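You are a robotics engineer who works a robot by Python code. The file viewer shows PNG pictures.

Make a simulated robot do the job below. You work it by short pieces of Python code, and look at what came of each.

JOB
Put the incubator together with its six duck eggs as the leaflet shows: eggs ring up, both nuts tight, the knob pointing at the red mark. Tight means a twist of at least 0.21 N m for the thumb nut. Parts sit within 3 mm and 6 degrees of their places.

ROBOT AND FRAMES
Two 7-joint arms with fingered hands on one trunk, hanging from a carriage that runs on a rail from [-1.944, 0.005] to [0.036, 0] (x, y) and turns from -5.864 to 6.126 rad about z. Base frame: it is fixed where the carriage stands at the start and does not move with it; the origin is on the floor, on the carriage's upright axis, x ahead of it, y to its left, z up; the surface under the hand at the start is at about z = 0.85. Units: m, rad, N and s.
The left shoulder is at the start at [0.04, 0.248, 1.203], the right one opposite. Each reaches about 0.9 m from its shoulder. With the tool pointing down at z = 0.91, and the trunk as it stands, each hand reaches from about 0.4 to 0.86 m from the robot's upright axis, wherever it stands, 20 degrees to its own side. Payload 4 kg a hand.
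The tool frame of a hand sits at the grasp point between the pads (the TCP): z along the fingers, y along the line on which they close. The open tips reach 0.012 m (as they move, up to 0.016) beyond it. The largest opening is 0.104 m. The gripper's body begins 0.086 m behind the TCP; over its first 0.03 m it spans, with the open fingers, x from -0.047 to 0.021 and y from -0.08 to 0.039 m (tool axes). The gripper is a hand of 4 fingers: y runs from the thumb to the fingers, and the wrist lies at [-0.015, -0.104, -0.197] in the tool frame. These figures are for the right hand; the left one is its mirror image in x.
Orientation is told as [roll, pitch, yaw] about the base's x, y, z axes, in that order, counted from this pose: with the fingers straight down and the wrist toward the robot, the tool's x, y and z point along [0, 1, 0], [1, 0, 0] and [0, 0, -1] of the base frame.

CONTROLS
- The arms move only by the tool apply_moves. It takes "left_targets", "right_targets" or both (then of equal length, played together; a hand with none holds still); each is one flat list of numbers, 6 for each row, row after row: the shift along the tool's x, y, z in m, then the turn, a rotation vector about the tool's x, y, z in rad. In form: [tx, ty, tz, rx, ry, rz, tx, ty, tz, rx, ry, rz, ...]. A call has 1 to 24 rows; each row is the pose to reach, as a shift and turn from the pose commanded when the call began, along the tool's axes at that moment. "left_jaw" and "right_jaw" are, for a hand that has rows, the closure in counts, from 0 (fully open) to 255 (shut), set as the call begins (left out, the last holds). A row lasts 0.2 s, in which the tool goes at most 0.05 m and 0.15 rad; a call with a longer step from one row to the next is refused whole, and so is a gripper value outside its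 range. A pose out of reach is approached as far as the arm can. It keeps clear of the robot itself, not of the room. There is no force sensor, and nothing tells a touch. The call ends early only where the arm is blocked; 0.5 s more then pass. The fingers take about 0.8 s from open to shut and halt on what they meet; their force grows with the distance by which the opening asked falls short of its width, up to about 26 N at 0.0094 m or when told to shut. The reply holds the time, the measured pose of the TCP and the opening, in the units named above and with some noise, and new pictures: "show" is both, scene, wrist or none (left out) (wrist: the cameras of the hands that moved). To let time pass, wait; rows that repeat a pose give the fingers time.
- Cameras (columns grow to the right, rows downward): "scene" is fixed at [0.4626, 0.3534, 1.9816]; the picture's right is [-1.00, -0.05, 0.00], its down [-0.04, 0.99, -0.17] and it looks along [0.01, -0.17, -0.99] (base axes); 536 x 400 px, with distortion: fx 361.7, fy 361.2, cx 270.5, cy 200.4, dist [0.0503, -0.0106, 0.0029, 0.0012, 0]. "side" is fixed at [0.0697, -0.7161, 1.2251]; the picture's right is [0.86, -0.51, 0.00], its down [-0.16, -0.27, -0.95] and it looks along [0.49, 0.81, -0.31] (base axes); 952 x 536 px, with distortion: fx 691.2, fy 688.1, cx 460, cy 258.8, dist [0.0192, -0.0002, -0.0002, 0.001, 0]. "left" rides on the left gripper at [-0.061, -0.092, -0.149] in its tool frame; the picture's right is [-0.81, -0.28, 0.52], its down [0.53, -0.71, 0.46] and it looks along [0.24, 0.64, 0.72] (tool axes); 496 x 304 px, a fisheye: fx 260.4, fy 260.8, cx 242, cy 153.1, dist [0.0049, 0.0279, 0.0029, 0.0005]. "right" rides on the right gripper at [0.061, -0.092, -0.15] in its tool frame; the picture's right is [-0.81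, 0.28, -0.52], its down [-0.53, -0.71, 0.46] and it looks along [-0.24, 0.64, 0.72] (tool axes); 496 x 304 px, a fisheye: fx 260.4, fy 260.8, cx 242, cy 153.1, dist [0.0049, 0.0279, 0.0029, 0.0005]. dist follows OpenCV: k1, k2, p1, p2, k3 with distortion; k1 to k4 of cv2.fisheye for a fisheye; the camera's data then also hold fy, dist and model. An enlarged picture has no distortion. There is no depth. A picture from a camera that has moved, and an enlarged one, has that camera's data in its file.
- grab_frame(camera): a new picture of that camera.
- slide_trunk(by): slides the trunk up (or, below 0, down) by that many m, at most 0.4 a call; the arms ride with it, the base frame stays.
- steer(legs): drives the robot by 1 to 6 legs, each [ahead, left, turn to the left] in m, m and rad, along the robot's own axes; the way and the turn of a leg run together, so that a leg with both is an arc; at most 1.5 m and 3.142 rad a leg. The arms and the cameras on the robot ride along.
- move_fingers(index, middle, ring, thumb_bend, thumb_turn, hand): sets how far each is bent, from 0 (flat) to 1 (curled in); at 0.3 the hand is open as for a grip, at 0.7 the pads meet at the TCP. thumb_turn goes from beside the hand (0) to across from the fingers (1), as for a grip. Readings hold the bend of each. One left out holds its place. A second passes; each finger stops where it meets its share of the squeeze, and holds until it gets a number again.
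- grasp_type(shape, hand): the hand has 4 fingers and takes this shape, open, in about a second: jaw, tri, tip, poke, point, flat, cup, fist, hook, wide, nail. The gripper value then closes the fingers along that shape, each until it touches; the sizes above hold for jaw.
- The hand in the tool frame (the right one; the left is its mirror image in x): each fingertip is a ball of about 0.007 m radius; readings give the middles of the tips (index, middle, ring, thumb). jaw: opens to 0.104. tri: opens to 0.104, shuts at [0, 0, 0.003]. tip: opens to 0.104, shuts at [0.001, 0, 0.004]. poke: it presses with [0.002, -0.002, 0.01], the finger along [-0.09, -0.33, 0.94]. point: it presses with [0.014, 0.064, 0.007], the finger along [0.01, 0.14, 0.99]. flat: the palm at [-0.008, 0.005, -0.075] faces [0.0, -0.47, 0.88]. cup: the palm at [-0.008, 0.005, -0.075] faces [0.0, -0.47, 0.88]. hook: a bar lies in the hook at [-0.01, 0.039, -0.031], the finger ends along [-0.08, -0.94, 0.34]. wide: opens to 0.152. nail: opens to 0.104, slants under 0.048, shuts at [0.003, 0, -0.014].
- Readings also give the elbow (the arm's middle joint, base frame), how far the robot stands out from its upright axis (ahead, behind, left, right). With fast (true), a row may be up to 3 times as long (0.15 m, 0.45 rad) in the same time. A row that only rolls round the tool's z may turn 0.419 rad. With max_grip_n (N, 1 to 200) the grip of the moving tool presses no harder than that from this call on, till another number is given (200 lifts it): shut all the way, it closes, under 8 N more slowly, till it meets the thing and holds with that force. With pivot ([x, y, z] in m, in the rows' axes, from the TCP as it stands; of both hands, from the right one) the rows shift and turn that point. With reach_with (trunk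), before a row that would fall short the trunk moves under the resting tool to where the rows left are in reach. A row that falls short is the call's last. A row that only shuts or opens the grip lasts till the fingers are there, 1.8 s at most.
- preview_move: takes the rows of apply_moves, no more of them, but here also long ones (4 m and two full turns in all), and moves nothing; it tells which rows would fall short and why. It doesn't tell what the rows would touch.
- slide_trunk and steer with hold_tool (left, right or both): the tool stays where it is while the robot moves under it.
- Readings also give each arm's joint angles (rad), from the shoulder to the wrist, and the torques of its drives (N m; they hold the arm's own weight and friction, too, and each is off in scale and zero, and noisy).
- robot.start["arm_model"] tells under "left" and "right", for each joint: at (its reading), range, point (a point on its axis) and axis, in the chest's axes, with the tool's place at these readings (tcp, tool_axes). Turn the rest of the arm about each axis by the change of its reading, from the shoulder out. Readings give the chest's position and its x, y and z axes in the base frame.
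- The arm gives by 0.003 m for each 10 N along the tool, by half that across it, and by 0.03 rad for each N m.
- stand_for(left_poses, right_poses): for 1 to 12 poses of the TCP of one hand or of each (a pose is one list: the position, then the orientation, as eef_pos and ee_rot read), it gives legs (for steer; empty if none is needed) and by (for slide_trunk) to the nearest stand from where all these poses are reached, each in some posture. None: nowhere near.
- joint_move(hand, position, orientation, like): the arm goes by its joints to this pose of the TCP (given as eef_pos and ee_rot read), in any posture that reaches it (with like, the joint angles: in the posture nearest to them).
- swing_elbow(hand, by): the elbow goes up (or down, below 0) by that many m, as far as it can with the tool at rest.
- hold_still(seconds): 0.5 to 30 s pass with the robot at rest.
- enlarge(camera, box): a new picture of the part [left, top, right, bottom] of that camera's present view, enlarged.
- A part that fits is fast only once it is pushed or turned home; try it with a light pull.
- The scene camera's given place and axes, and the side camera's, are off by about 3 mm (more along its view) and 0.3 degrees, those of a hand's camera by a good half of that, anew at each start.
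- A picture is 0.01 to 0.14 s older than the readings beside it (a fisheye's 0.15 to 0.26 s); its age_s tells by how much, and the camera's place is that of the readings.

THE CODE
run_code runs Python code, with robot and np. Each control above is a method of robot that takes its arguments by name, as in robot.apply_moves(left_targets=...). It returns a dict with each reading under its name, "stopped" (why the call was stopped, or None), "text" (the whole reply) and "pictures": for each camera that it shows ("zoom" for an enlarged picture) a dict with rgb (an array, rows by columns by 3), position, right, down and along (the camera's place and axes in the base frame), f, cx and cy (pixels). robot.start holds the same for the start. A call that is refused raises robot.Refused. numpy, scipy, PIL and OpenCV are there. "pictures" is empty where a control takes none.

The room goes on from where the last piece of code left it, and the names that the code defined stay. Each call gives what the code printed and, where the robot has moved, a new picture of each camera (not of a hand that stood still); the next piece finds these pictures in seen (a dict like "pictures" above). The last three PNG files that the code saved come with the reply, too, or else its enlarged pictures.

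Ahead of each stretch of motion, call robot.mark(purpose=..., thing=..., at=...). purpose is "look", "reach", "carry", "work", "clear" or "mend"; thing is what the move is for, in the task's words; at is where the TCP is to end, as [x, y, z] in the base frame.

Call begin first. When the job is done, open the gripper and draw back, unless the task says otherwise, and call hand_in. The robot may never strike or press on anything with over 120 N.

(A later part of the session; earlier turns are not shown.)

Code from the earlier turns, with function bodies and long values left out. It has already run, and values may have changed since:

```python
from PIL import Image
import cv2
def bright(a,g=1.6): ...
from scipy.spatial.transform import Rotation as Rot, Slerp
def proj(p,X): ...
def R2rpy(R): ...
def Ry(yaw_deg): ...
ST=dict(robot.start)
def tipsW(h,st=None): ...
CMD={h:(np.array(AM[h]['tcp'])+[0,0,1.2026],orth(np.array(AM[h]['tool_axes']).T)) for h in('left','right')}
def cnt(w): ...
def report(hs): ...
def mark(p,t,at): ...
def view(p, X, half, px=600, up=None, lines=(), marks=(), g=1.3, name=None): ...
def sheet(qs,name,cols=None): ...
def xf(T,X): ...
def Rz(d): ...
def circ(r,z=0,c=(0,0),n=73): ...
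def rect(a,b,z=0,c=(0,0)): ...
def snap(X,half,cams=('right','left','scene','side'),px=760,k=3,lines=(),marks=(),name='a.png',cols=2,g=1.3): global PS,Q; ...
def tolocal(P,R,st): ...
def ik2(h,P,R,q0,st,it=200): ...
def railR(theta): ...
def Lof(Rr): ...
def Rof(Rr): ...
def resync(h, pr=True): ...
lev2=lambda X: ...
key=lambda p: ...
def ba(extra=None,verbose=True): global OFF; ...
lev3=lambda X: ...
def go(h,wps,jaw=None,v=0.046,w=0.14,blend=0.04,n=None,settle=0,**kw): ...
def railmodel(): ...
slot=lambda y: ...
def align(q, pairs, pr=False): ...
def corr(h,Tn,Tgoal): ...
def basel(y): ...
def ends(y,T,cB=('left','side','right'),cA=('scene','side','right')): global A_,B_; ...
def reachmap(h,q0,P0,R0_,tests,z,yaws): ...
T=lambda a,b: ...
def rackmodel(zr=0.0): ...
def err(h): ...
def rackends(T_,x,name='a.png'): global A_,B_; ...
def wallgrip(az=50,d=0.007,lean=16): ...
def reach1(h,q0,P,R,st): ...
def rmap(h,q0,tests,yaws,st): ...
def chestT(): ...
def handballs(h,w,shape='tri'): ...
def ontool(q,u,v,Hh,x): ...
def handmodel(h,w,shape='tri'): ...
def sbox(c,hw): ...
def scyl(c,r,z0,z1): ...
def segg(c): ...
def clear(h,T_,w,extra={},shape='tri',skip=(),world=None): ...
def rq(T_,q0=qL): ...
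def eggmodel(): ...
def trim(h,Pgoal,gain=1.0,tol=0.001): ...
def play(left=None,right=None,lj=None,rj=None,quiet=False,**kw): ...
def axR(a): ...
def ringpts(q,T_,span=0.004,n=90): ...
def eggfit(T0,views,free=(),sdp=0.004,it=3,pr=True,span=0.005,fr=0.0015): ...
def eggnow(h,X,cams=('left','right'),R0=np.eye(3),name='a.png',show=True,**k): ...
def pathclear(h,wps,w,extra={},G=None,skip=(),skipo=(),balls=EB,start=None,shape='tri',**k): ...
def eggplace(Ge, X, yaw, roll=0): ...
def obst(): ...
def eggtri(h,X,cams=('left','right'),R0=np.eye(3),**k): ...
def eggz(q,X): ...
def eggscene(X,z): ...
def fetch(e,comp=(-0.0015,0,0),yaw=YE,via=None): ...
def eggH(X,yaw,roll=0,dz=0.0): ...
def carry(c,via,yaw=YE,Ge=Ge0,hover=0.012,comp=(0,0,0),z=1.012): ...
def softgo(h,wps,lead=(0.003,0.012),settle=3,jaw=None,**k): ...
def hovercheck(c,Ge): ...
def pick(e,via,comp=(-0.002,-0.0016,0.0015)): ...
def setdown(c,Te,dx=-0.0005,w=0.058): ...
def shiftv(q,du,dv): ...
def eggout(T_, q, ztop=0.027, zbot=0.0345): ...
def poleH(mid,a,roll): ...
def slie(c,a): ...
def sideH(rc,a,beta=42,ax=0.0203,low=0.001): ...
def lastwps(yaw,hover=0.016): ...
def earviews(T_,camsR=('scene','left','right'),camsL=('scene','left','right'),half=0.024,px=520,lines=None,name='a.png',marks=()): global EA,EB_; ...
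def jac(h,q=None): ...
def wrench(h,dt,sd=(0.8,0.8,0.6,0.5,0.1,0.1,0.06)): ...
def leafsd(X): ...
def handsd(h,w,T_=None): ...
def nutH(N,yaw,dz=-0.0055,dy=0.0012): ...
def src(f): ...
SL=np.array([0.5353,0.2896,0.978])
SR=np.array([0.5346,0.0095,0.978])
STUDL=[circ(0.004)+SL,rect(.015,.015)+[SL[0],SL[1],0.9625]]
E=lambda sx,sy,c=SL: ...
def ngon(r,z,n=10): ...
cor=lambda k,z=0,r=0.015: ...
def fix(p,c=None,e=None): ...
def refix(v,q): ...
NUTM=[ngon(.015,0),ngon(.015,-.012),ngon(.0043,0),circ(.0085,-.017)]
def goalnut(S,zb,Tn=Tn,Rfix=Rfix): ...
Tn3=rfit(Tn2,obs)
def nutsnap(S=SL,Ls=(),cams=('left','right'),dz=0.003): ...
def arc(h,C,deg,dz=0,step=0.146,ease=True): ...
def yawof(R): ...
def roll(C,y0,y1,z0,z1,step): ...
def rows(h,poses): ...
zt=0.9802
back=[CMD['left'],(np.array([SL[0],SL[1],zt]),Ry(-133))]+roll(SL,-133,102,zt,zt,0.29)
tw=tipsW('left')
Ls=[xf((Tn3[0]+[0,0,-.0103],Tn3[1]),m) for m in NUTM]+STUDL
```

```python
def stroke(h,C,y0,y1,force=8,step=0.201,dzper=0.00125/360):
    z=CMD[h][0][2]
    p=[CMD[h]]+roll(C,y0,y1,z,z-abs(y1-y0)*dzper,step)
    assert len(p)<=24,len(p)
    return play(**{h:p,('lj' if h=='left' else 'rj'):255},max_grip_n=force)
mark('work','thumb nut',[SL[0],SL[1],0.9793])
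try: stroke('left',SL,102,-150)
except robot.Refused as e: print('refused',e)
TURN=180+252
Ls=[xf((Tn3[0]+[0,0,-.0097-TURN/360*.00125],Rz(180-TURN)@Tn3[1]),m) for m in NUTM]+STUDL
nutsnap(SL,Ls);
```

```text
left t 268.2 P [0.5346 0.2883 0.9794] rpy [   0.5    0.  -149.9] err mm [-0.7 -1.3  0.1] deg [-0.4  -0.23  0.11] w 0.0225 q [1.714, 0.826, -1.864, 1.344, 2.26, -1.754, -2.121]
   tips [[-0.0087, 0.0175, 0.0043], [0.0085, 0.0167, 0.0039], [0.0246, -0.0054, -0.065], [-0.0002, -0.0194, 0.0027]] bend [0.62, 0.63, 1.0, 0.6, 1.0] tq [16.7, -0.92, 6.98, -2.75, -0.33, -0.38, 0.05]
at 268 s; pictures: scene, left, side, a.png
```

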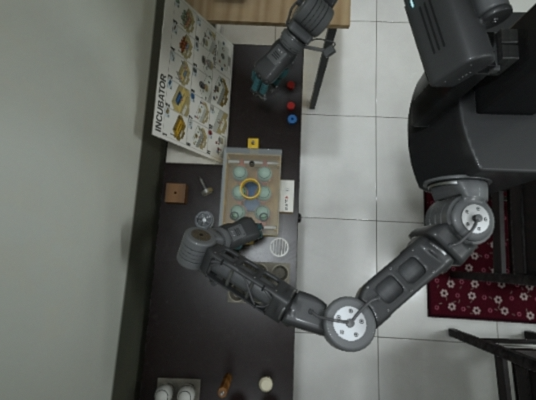

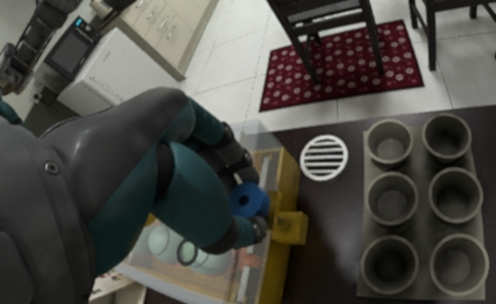

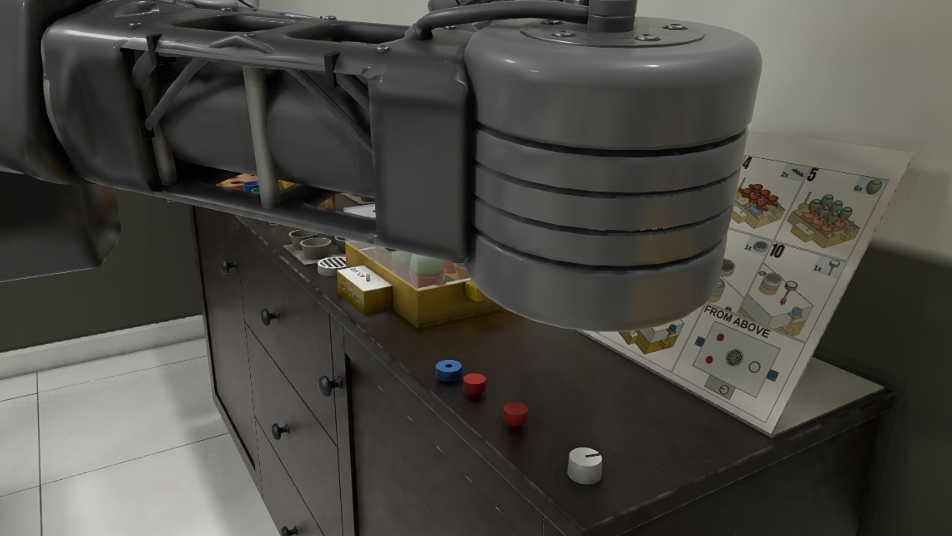

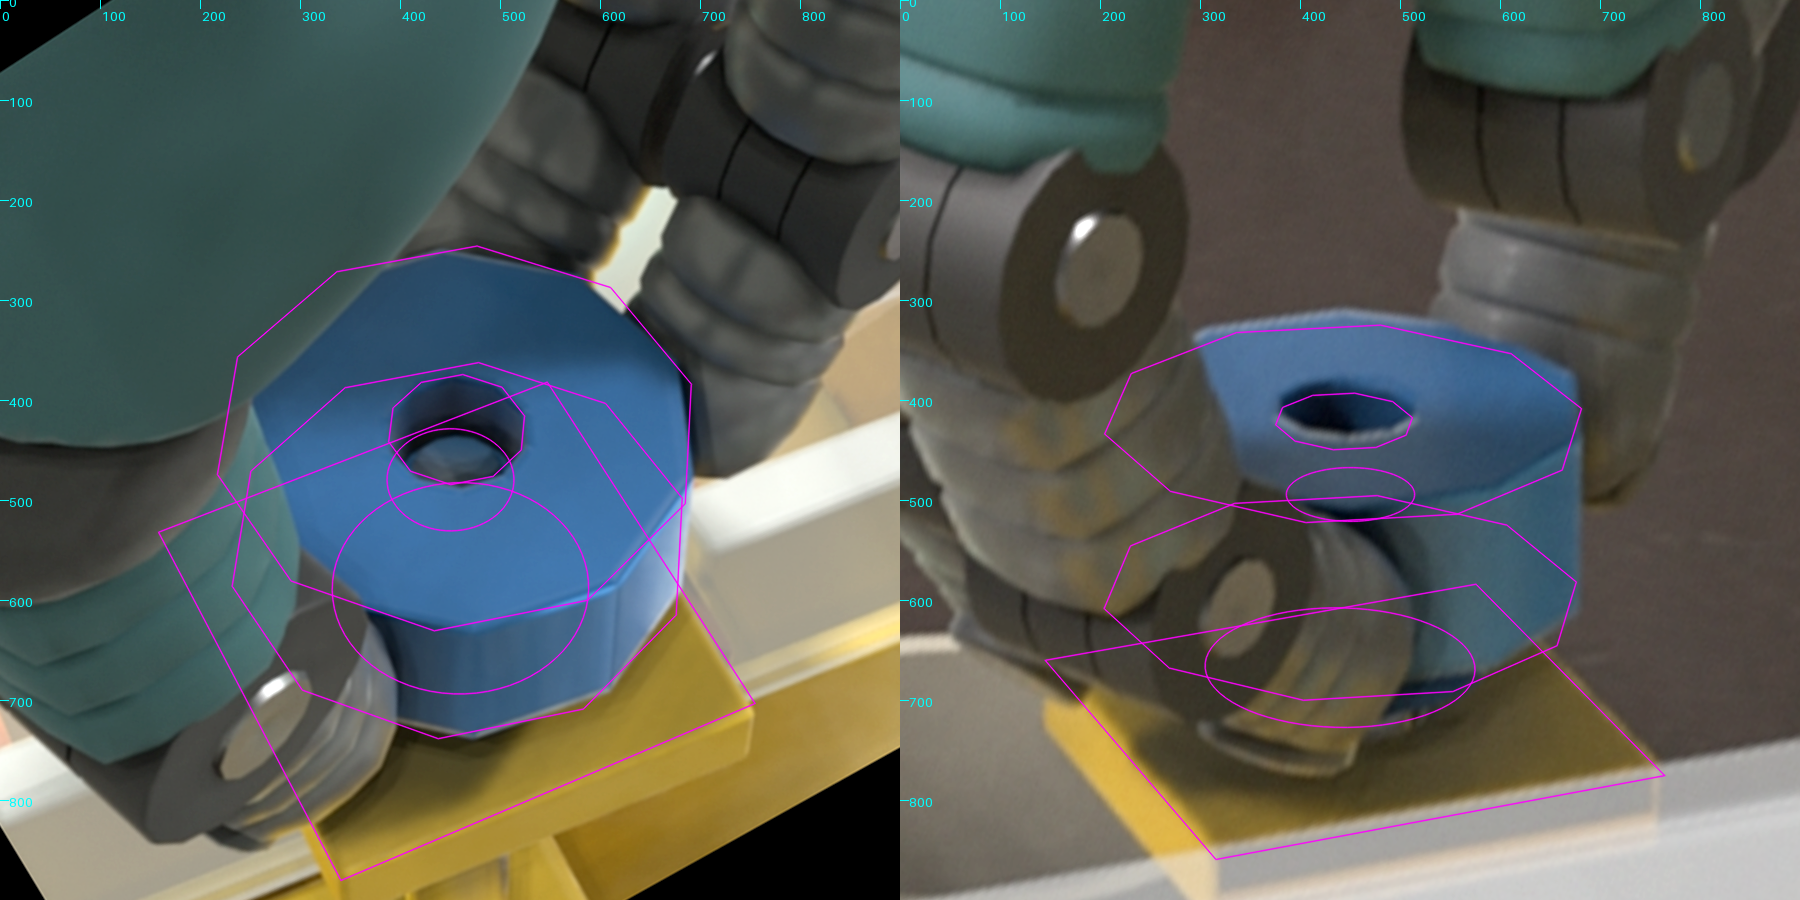

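```python
def back(h,C,y0,y1,z,w=0.046):
    p=[CMD[h]]+roll(C,y0,y1,z,z,0.29)
    return play(**{h:p,('lj' if h=='left' else 'rj'):cnt(w)},quiet=True)
mark('work','thumb nut',[SL[0],SL[1],0.9785])
back('left',SL,-150,92,0.9798); stroke('left',SL,92,-160); TURN+=252
back('left',SL,-160,92,0.9795); stroke('left',SL,92,-160); TURN+=252
Ls=[xf((Tn3[0]+[0,0,-.0097-TURN/360*.00125],Rz(180-TURN)@Tn3[1]),m) for m in NUTM]+STUDL
nutsnap(SL,Ls);
```

```text
left t 279.3 P [0.534  0.2906 0.9801] rpy [   0.2    0.1 -159.9] err mm [-1.3  1.   1.2] deg [-0.18 -0.19  0.14] w 0.0207 q [1.749, 0.775, -1.927, 1.328, 2.241, -1.803, -2.271]
   tips [[-0.0095, 0.0157, 0.0043], [0.0088, 0.0181, 0.0043], [0.0247, -0.0042, -0.0654], [0.0009, -0.0198, 0.003]] bend [0.63, 0.62, 1.0, 0.61, 1.0] tq [16.09, -2.14, 6.84, -2.12, -0.01, 0.77, -0.21]
left t 290.4 P [0.5356 0.2889 0.9798] rpy [  -0.1   -0.1 -160. ] err mm [ 0.3 -0.7  1.2] deg [ 0.01  0.13 -0.03] w 0.0196 q [1.759, 0.766, -1.941, 1.323, 2.253, -1.805, -2.274]
   tips [[-0.0103, 0.0171, 0.0038], [0.0083, 0.0165, 0.0041], [0.0269, -0.0037, -0.0659], [-0.0008, -0.0194, 0.0031]] bend [0.61, 0.63, 1.0, 0.61, 1.0] tq [16.92, -1.85, 7.42, -2.87, 0.05, 0.04, -0.11]
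at 290 s; pictures: scene, left, side, a.png
```

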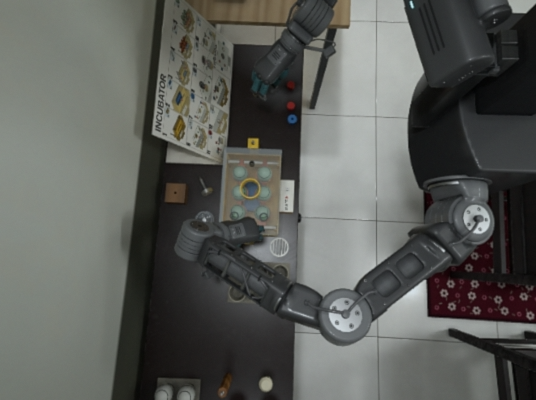

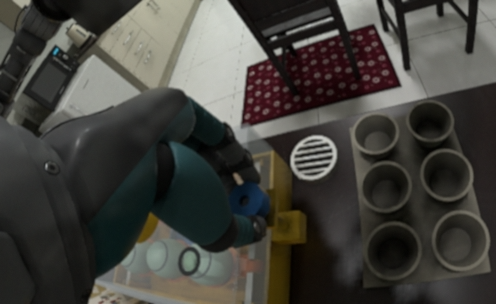

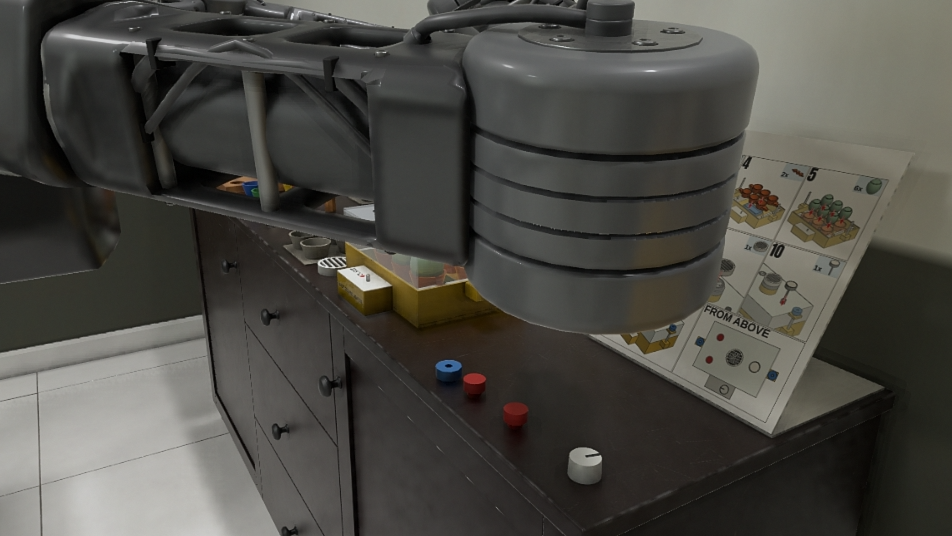

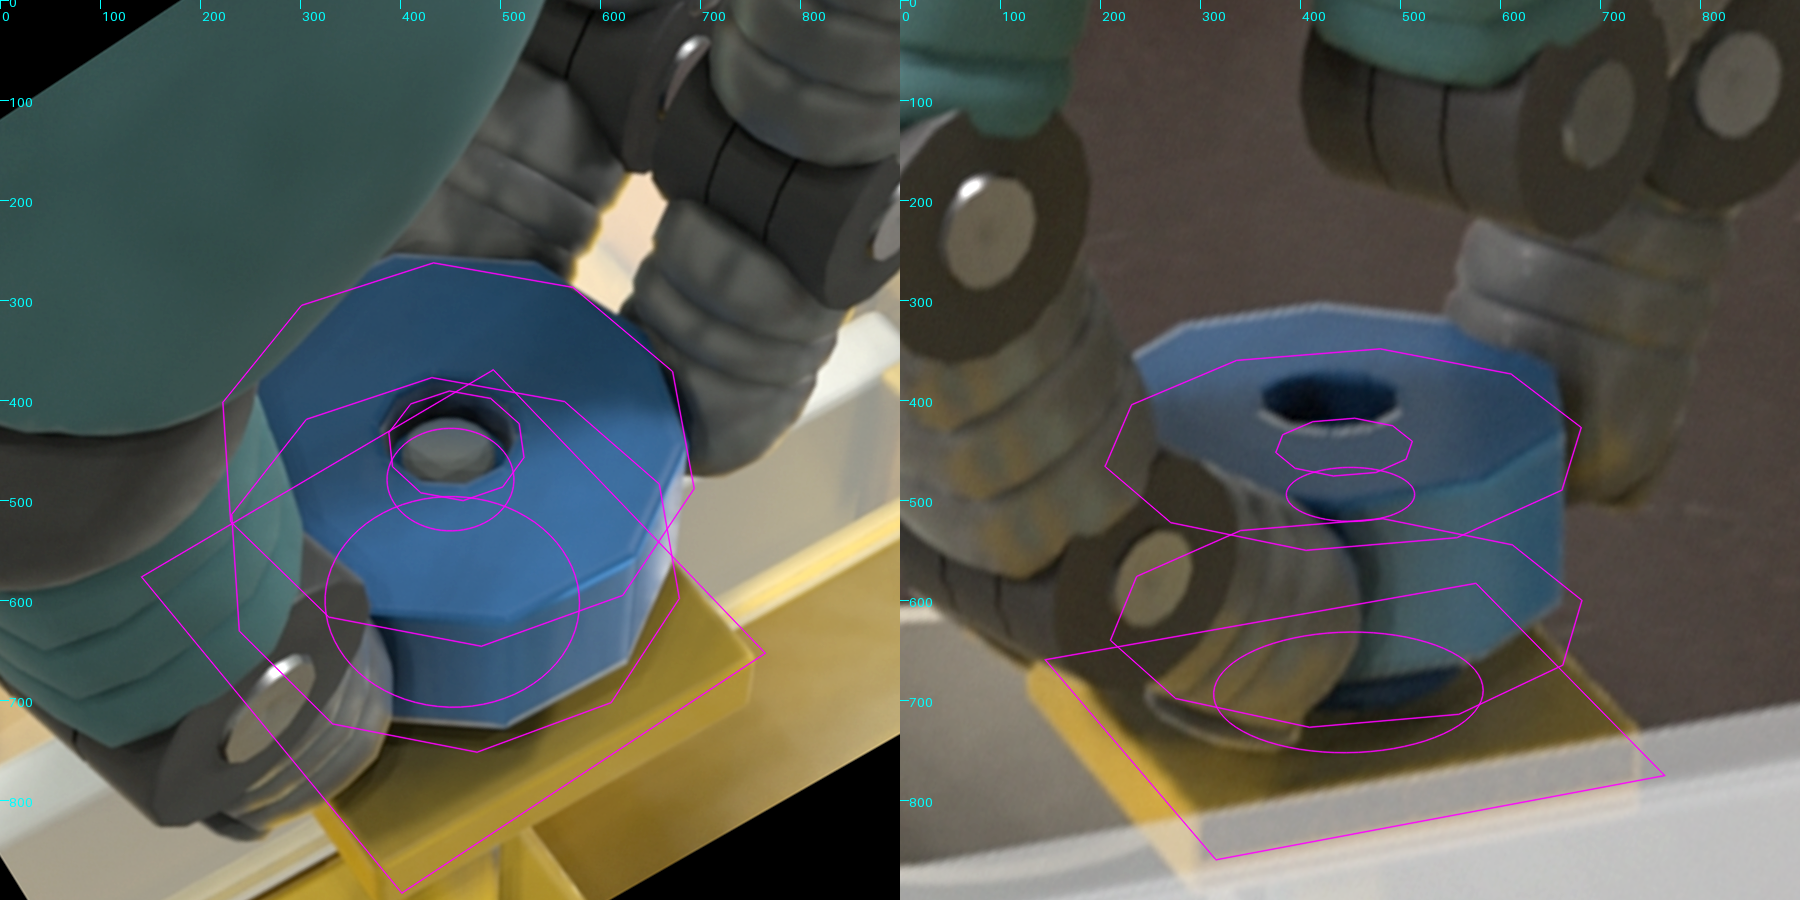

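```python
back('left',SL,-160,92,0.9790); stroke('left',SL,92,-160); TURN+=252
TQ_free160=np.array(ST['left_joint torques'])
Ls=[xf((Tn3[0]+[0,0,-.0097-TURN/360*.00125],Rz(180-TURN)@Tn3[1]),m) for m in NUTM]+STUDL
QA=dict(nutsnap(SL,Ls))
EA=dict(snap(SR,0.028,cams=('scene',),k=6,px=600,lines=[circ(0.004)+SR,rect(.015,.015)+[SR[0],SR[1],0.9625]],name='b.png',cols=1))
```

```text
left t 301.5 P [0.5351 0.2902 0.9794] rpy [   0.3    0.2 -160.1] err mm [-0.2  0.6  1.3] deg [-0.21 -0.26 -0.14] w 0.0194 q [1.772, 0.77, -1.955, 1.326, 2.258, -1.799, -2.281]
   tips [[-0.0087, 0.0162, 0.0047], [0.0079, 0.0182, 0.0044], [0.0251, -0.004, -0.065], [-0.0006, -0.0181, 0.0032]] bend [0.62, 0.61, 1.0, 0.61, 1.0] tq [17.23, -1.99, 6.98, -2.11, 0.02, 0.6, -0.21]
at 301 s; pictures: scene, side, a.png, b.png
```

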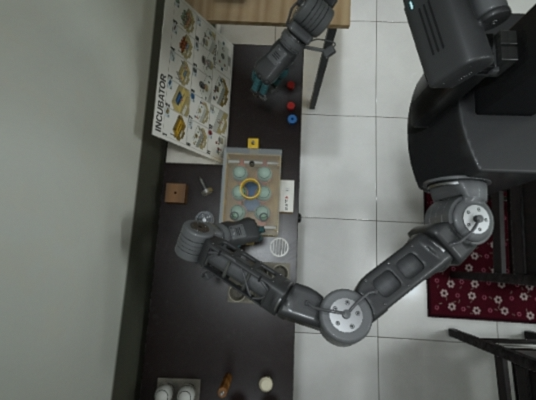

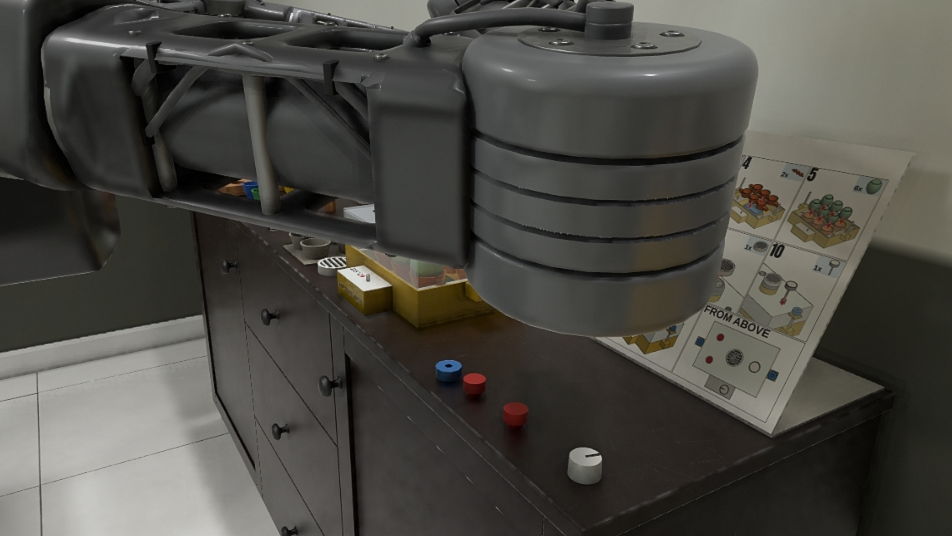

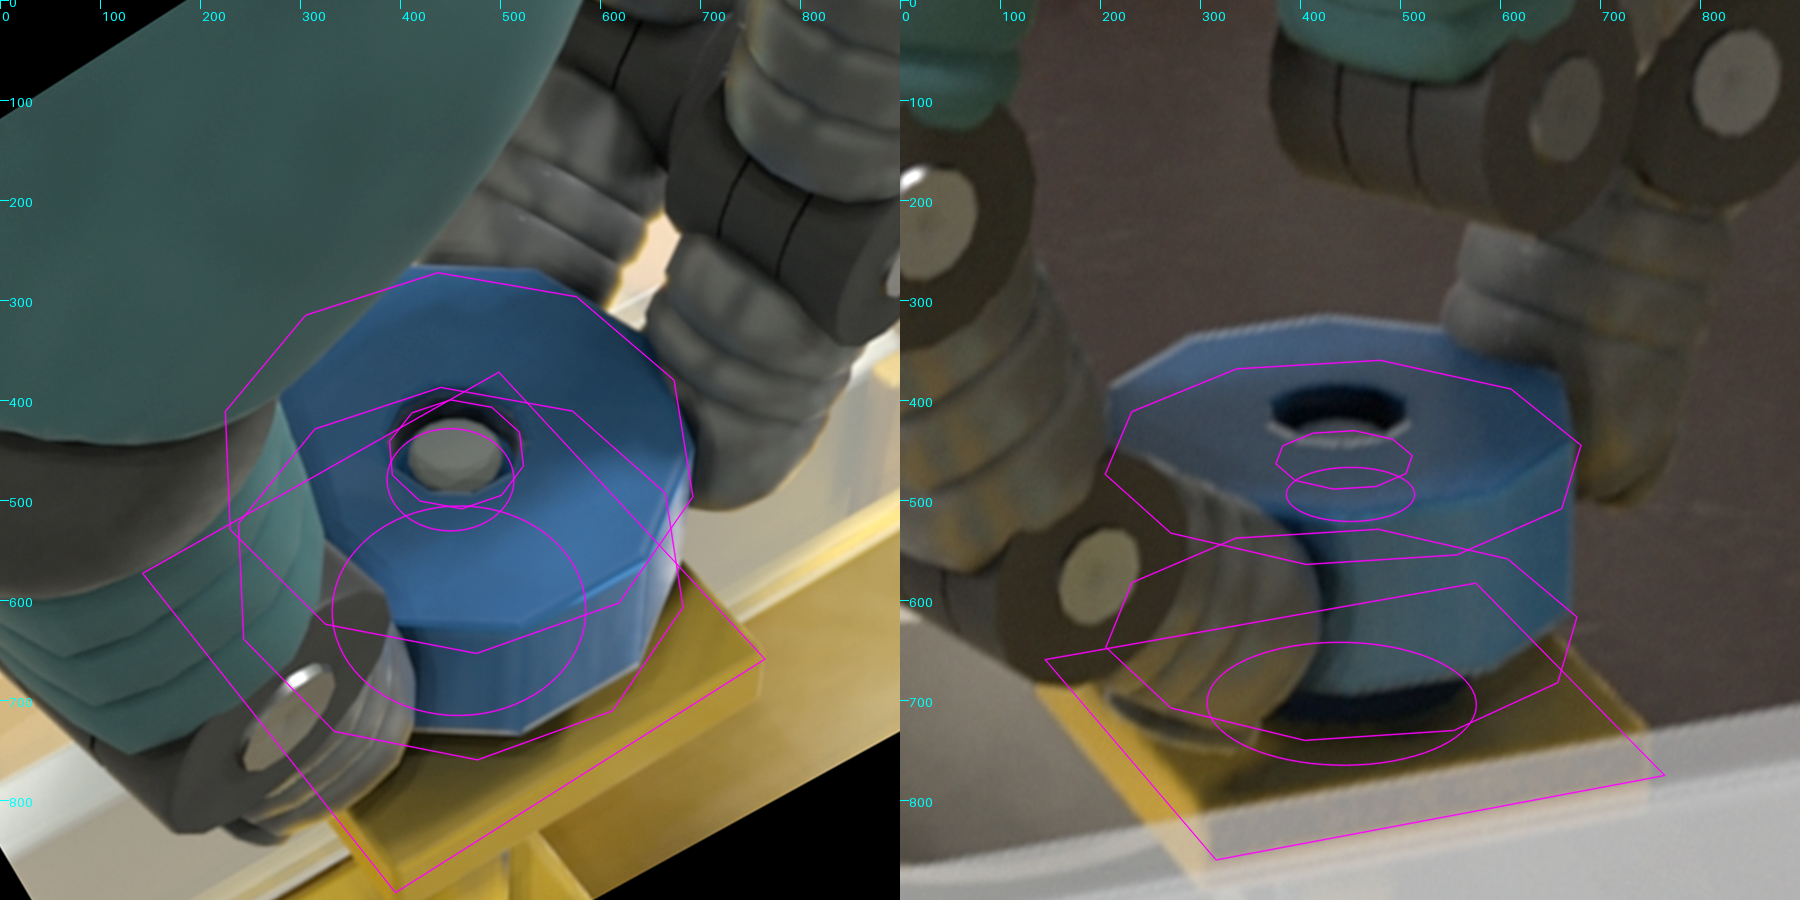

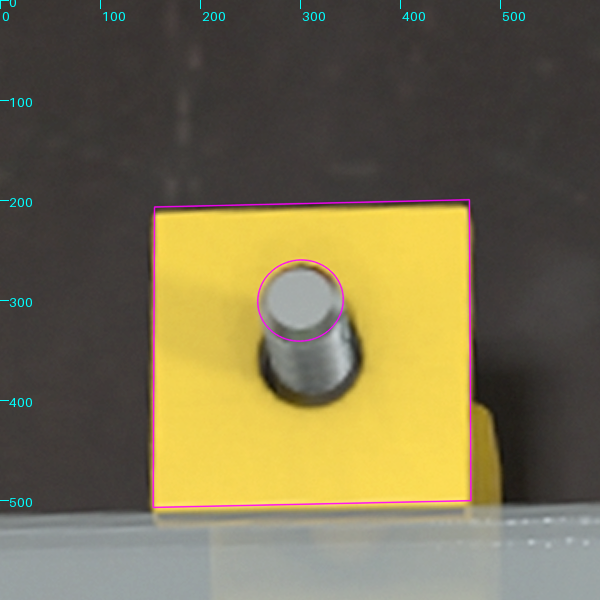

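```python
back('left',SL,-160,92,0.9785); stroke('left',SL,92,-160); TURN+=252
wrench('left',np.array(ST['left_joint torques'])-TQ_free160)
Ls=[xf((Tn3[0]+[0,0,-.0097-TURN/360*.00125],Rz(180-TURN+8)@Tn3[1]),m) for m in NUTM]+STUDL
QB=dict(nutsnap(SL,Ls))
```

```text
left t 312.9 P [0.535  0.2889 0.9785] rpy [   0.3    0.2 -160.1] err mm [-0.3 -0.7  0.9] deg [-0.19 -0.31 -0.08] w 0.0209 q [1.749, 0.773, -1.934, 1.326, 2.243, -1.796, -2.278]
   tips [[-0.0087, 0.0175, 0.0043], [0.0089, 0.0162, 0.0041], [0.0254, -0.0044, -0.0668], [0.0017, -0.0187, 0.003]] bend [0.62, 0.62, 1.0, 0.62, 1.0] tq [15.84, -1.08, 6.97, -2.89, -0.43, -0.27, 0.01]
force on hand [-0.9 -2.7 -0.4] moment at TCP [-0.19 -0.67  0.11] +- [2.78 1.11 1.11 0.23 0.59 0.16]
at 313 s; pictures: scene, side, a.png
```

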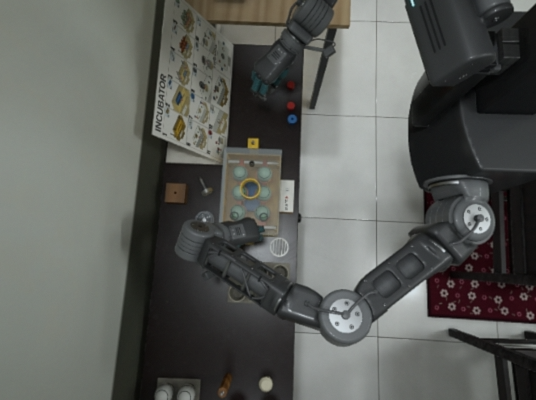

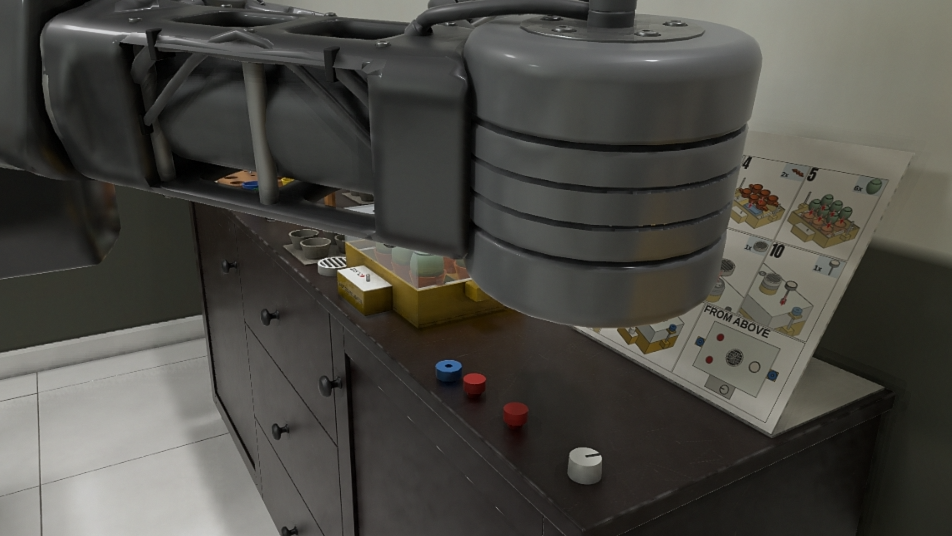

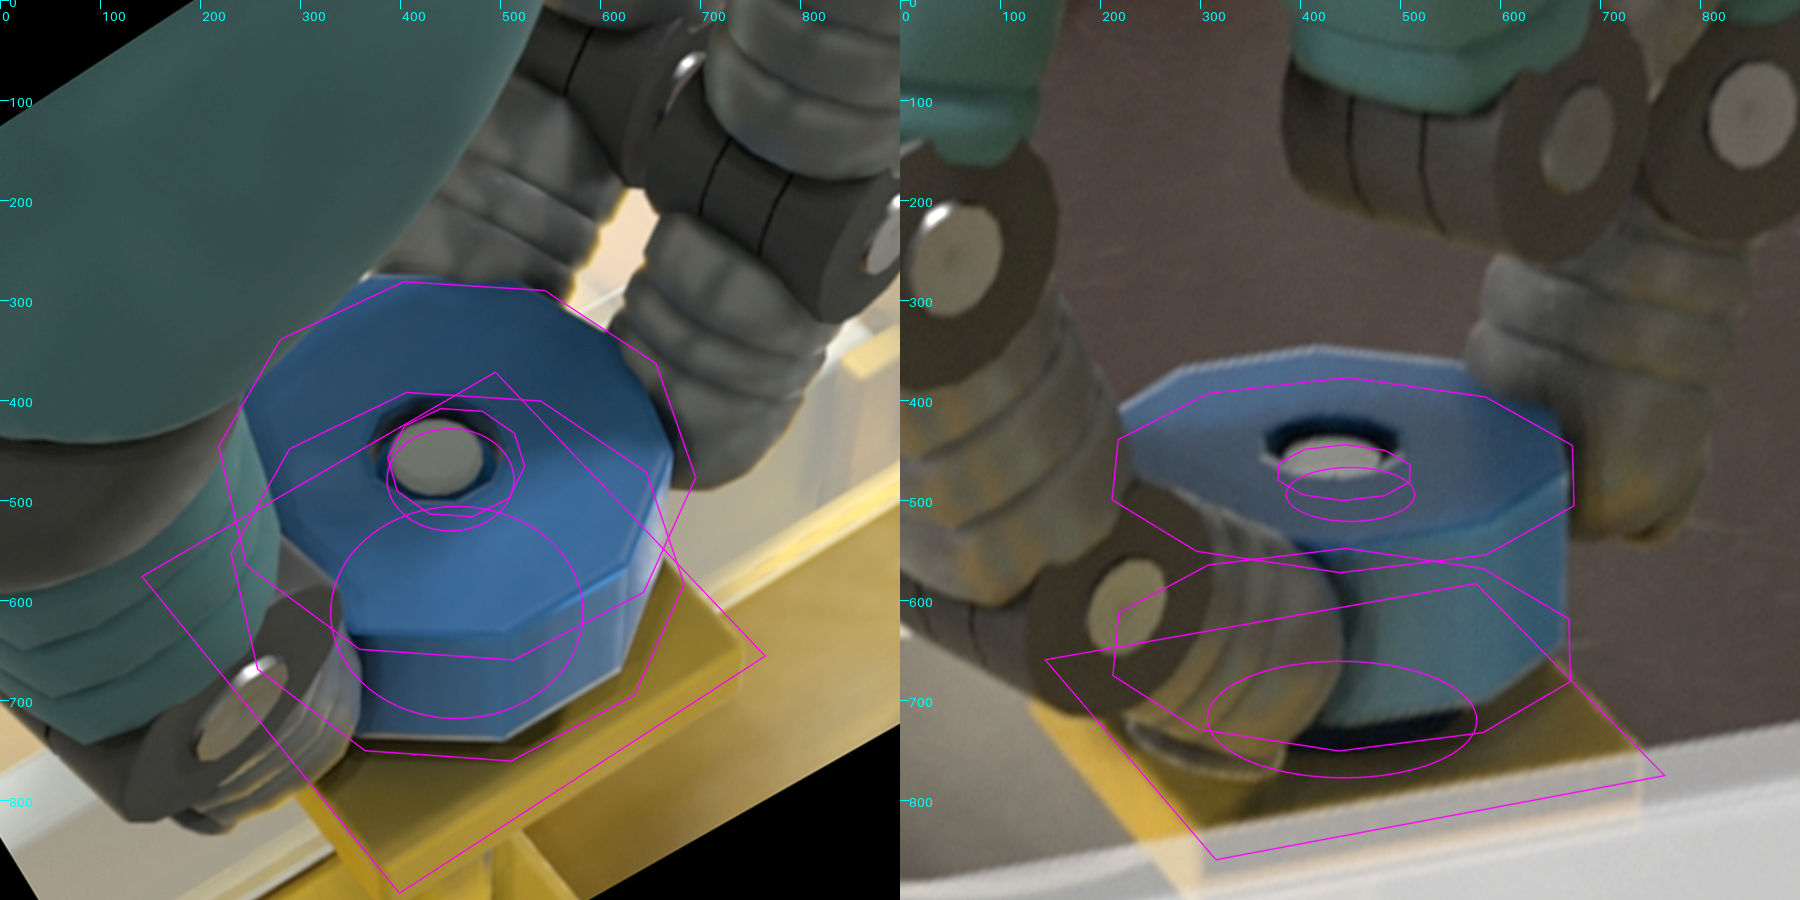

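```python
back('left',SL,-160,56,0.9782)
QC=dict(nutsnap(SL,()))
Ls=[xf((Tn3[0]+[0,0,-.0097-TURN/360*.00125],Rz(180-TURN+14)@axR(Tn3[1][:,2]).T@Tn3[1]),m) for m in NUTM]+STUDL
sheet([view(QC[c],SL+[0,0,0.003],0.028,900,lines=Ls) for c in QC],'a.png')
report(['left'])
```

```text
left t 317.2 P [0.5359 0.2895 0.9785] rpy [-0.3  0.1 55.7] err mm [ 0.6 -0.1  0.3] deg [-0.21 -0.21 -0.25] w 0.0458 q [1.866, 0.963, -1.983, 2.08, 1.07, -1.658, 2.089]
   tips [[-0.0087, 0.03, 0.0037], [0.009, 0.031, 0.0046], [0.0247, -0.0067, -0.0563], [0.0003, -0.0315, 0.0031]] bend [0.52, 0.52, 0.95, 0.52, 1.0] tq [13.13, -3.03, 7.28, -1.3, -0.52, -0.12, -0.07]
at 317 s; pictures: scene, left, side, a.png
```

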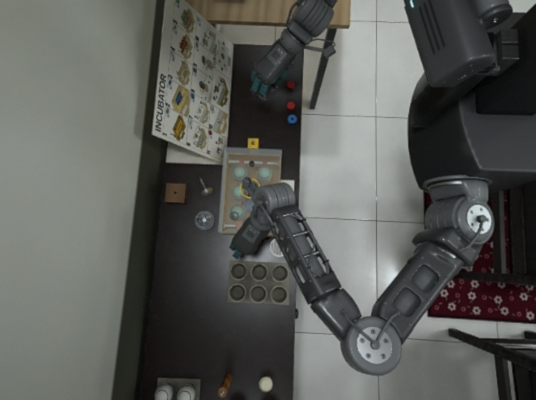

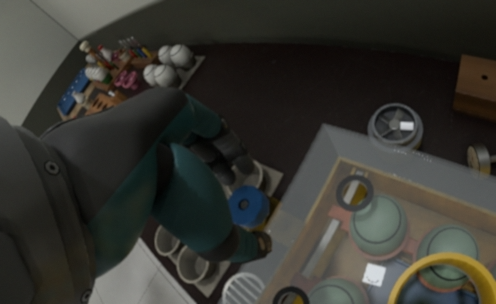

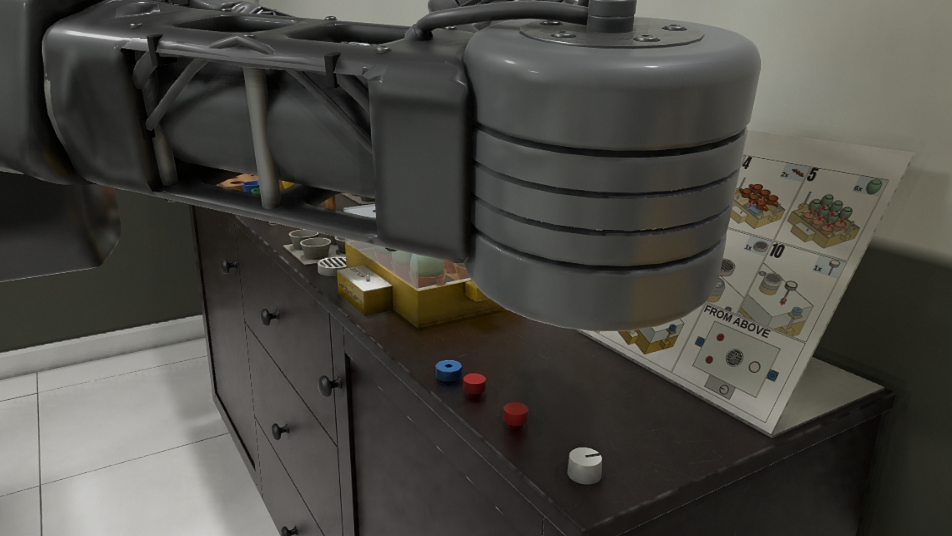

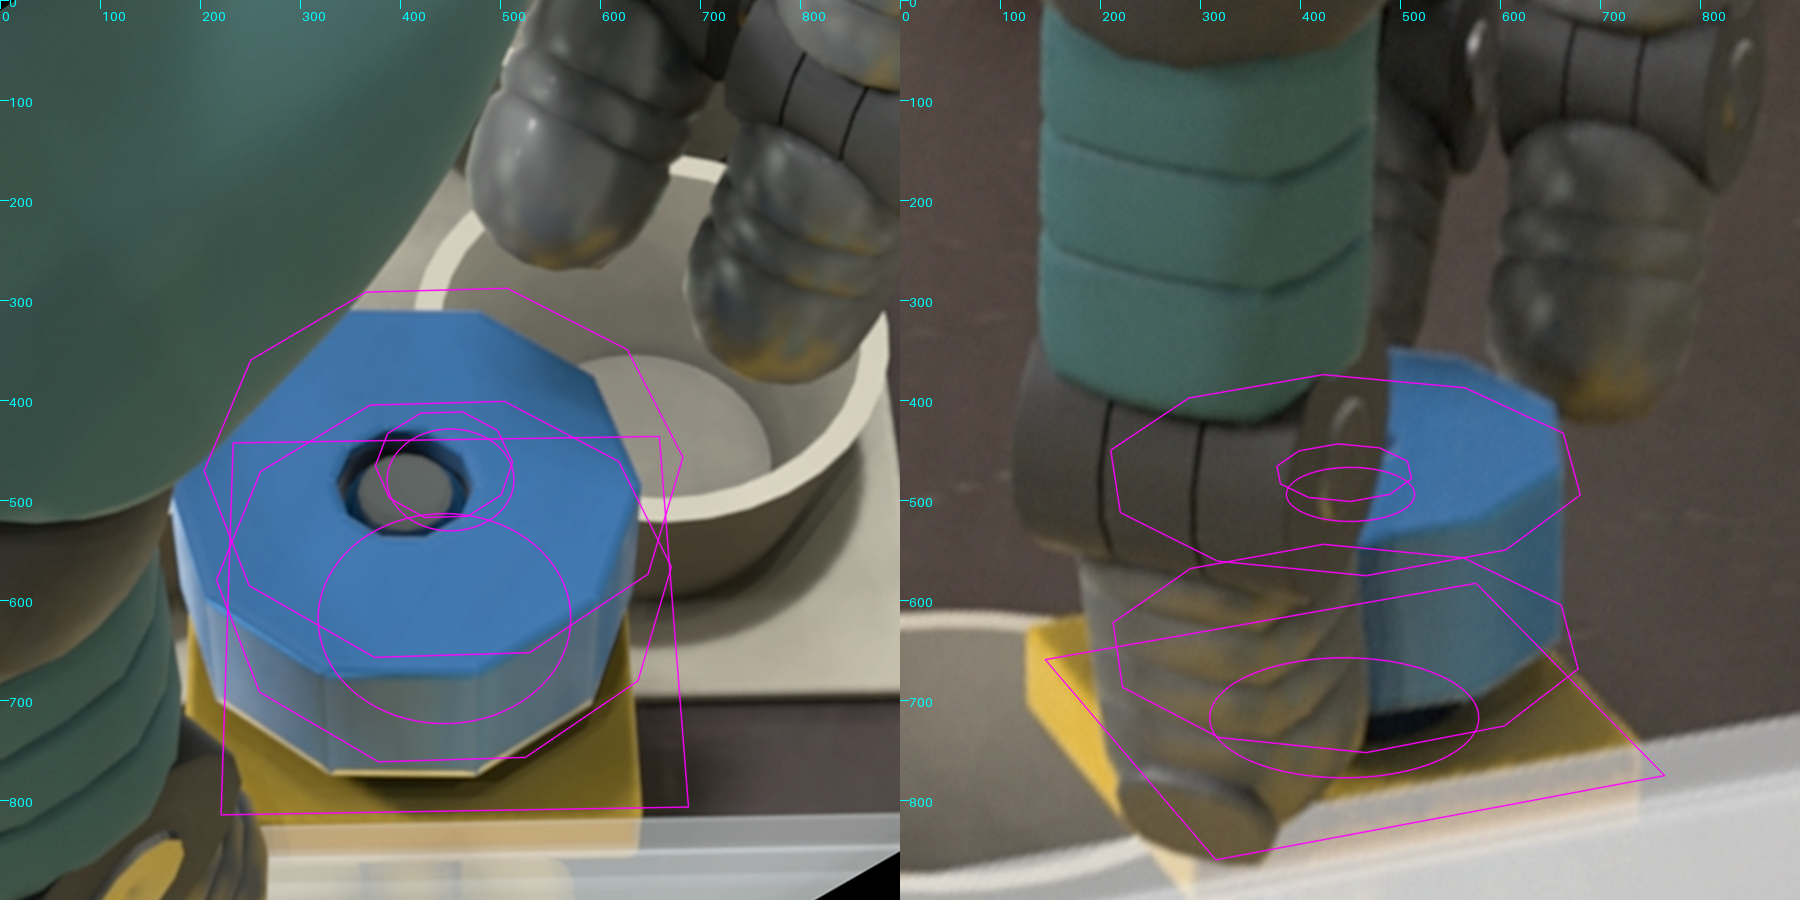

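```python
def topdown(q,C,half=0.022,px=700,lines=(),g=1.3):
    q=fix(q); C=np.array(C,float); u=(np.arange(px)-px/2)*2*half/px
    X=np.stack([C[0]+u[None,:]+0*u[:,None],C[1]-u[:,None]+0*u[None,:],np.full((px,px),C[2])],-1)
    uv=proj(q,X.reshape(-1,3)).reshape(px,px,2).astype(np.float32)
    return cv2.remap(q['rgb'],uv[...,0],uv[...,1],cv2.INTER_CUBIC)
def nutang(q,C,pr=True):
    im=topdown(q,C).astype(np.float32); px=700; s=px/0.044
    gx=np.sqrt(sum(cv2.Sobel(cv2.GaussianBlur(im[...,c],(0,0),2),cv2.CV_32F,1,0)**2+cv2.Sobel(cv2.GaussianBlur(im[...,c],(0,0),2),cv2.CV_32F,0,1)**2 for c in range(3)))
    gx=np.minimum(gx,np.percentile(gx,95)).astype(np.float32)
    t=np.linspace(0,1,12,endpoint=False)
    def pts(a,r):
        c=np.stack([r*np.cos(np.radians(a+36*np.arange(11))),r*np.sin(np.radians(a+36*np.arange(11)))],1); return (c[:-1,None]*(1-t[None,:,None])+c[1:,None]*t[None,:,None]).reshape(-1,2)
    from scipy.ndimage import map_coordinates
    def sc(x):
        p=np.vstack([pts(x[2],0.0149*x[3]),pts(x[2],0.0043*x[3])[::3]])+np.array(x[:2])*1e-3
        return -map_coordinates(gx,[px/2-p[:,1]*s,px/2+p[:,0]*s],order=1).mean()
    best=min((sc((a,b,c,1)),a,b,c) for a in np.arange(-4,4.1,.4) for b in np.arange(-4,4.1,.4) for c in np.arange(0,36,4))
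    from scipy.optimize import minimize
    r=minimize(sc,list(best[1:])+[1],method='Nelder-Mead',options=dict(initial_simplex=np.array(list(best[1:])+[1])+np.vstack([np.zeros(4),np.diag([.2,.2,2,.01])])))
    x=r.x; I=bright(np.clip(im,0,255).astype(np.uint8),1.3).copy()
    for rr in(0.0149,0.0043):
        p=pts(x[2],rr*x[3])+x[:2]*1e-3; cv2.polylines(I,[np.round(np.stack([px/2+p[:,0]*s,px/2-p[:,1]*s],1)*16).astype(np.int32)],True,(255,0,255),1,cv2.LINE_AA,4)
    if pr: print('nut centre off mm',np.round(x[:2],1),'corner az',round(x[2]%36,1),'scale',round(x[3],3))
    return x[2]%36,Image.fromarray(I)
NTL=np.array([SL[0],SL[1],0.9795])
a0,I0=nutang(QC['left'],NTL)
TL=[]
def twist(h,C,y0,y1,first=False,step=0.12,force=26):
    z=CMD[h][0][2]
    p=([CMD[h]] if first else [])+roll(C,y0,y1,z,z-0.0002,step); p+=[p[-1]]
    play(**{h:p,('lj' if h=='left' else 'rj'):255},max_grip_n=force)
    TL.append((h,y1,ST[h+'_joint torques'],ST[h+'_joint angles'],ST[h+'_fingertips']))
twist('left',SL,56,11,True)
QD=dict(nutsnap(SL,())); a1,I1=nutang(QD['left'],NTL); print('expected if free',(a0-45)%36)
sheet([I0,I1],'b.png')
```

```text
nut centre off mm [-3.  -1.5] corner az 34.8 scale 0.998
left t 320.6 P [0.5358 0.2891 0.9786] rpy [ 0.2 -0.1 11.3] err mm [ 0.5 -0.5  0.6] deg [ 0.24 -0.01  0.34] w 0.0158 q [1.89, 1.234, -2.007, 2.201, 0.941, -1.178, 1.321]
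   tips [[-0.0089, 0.0143, 0.0055], [0.01, 0.0148, 0.0048], [0.0248, -0.0053, -0.0665], [-0.0024, -0.0195, 0.003]] bend [0.63, 0.64, 1.0, 0.6, 1.0] tq [11.36, -3.01, 9.3, -0.88, -0.85, -0.09, -0.07]
nut centre off mm [-0.2  0.5] corner az 34.0 scale 0.997
expected if free 25.786835067664654
at 321 s; pictures: scene, left, side, a.png, b.png
```

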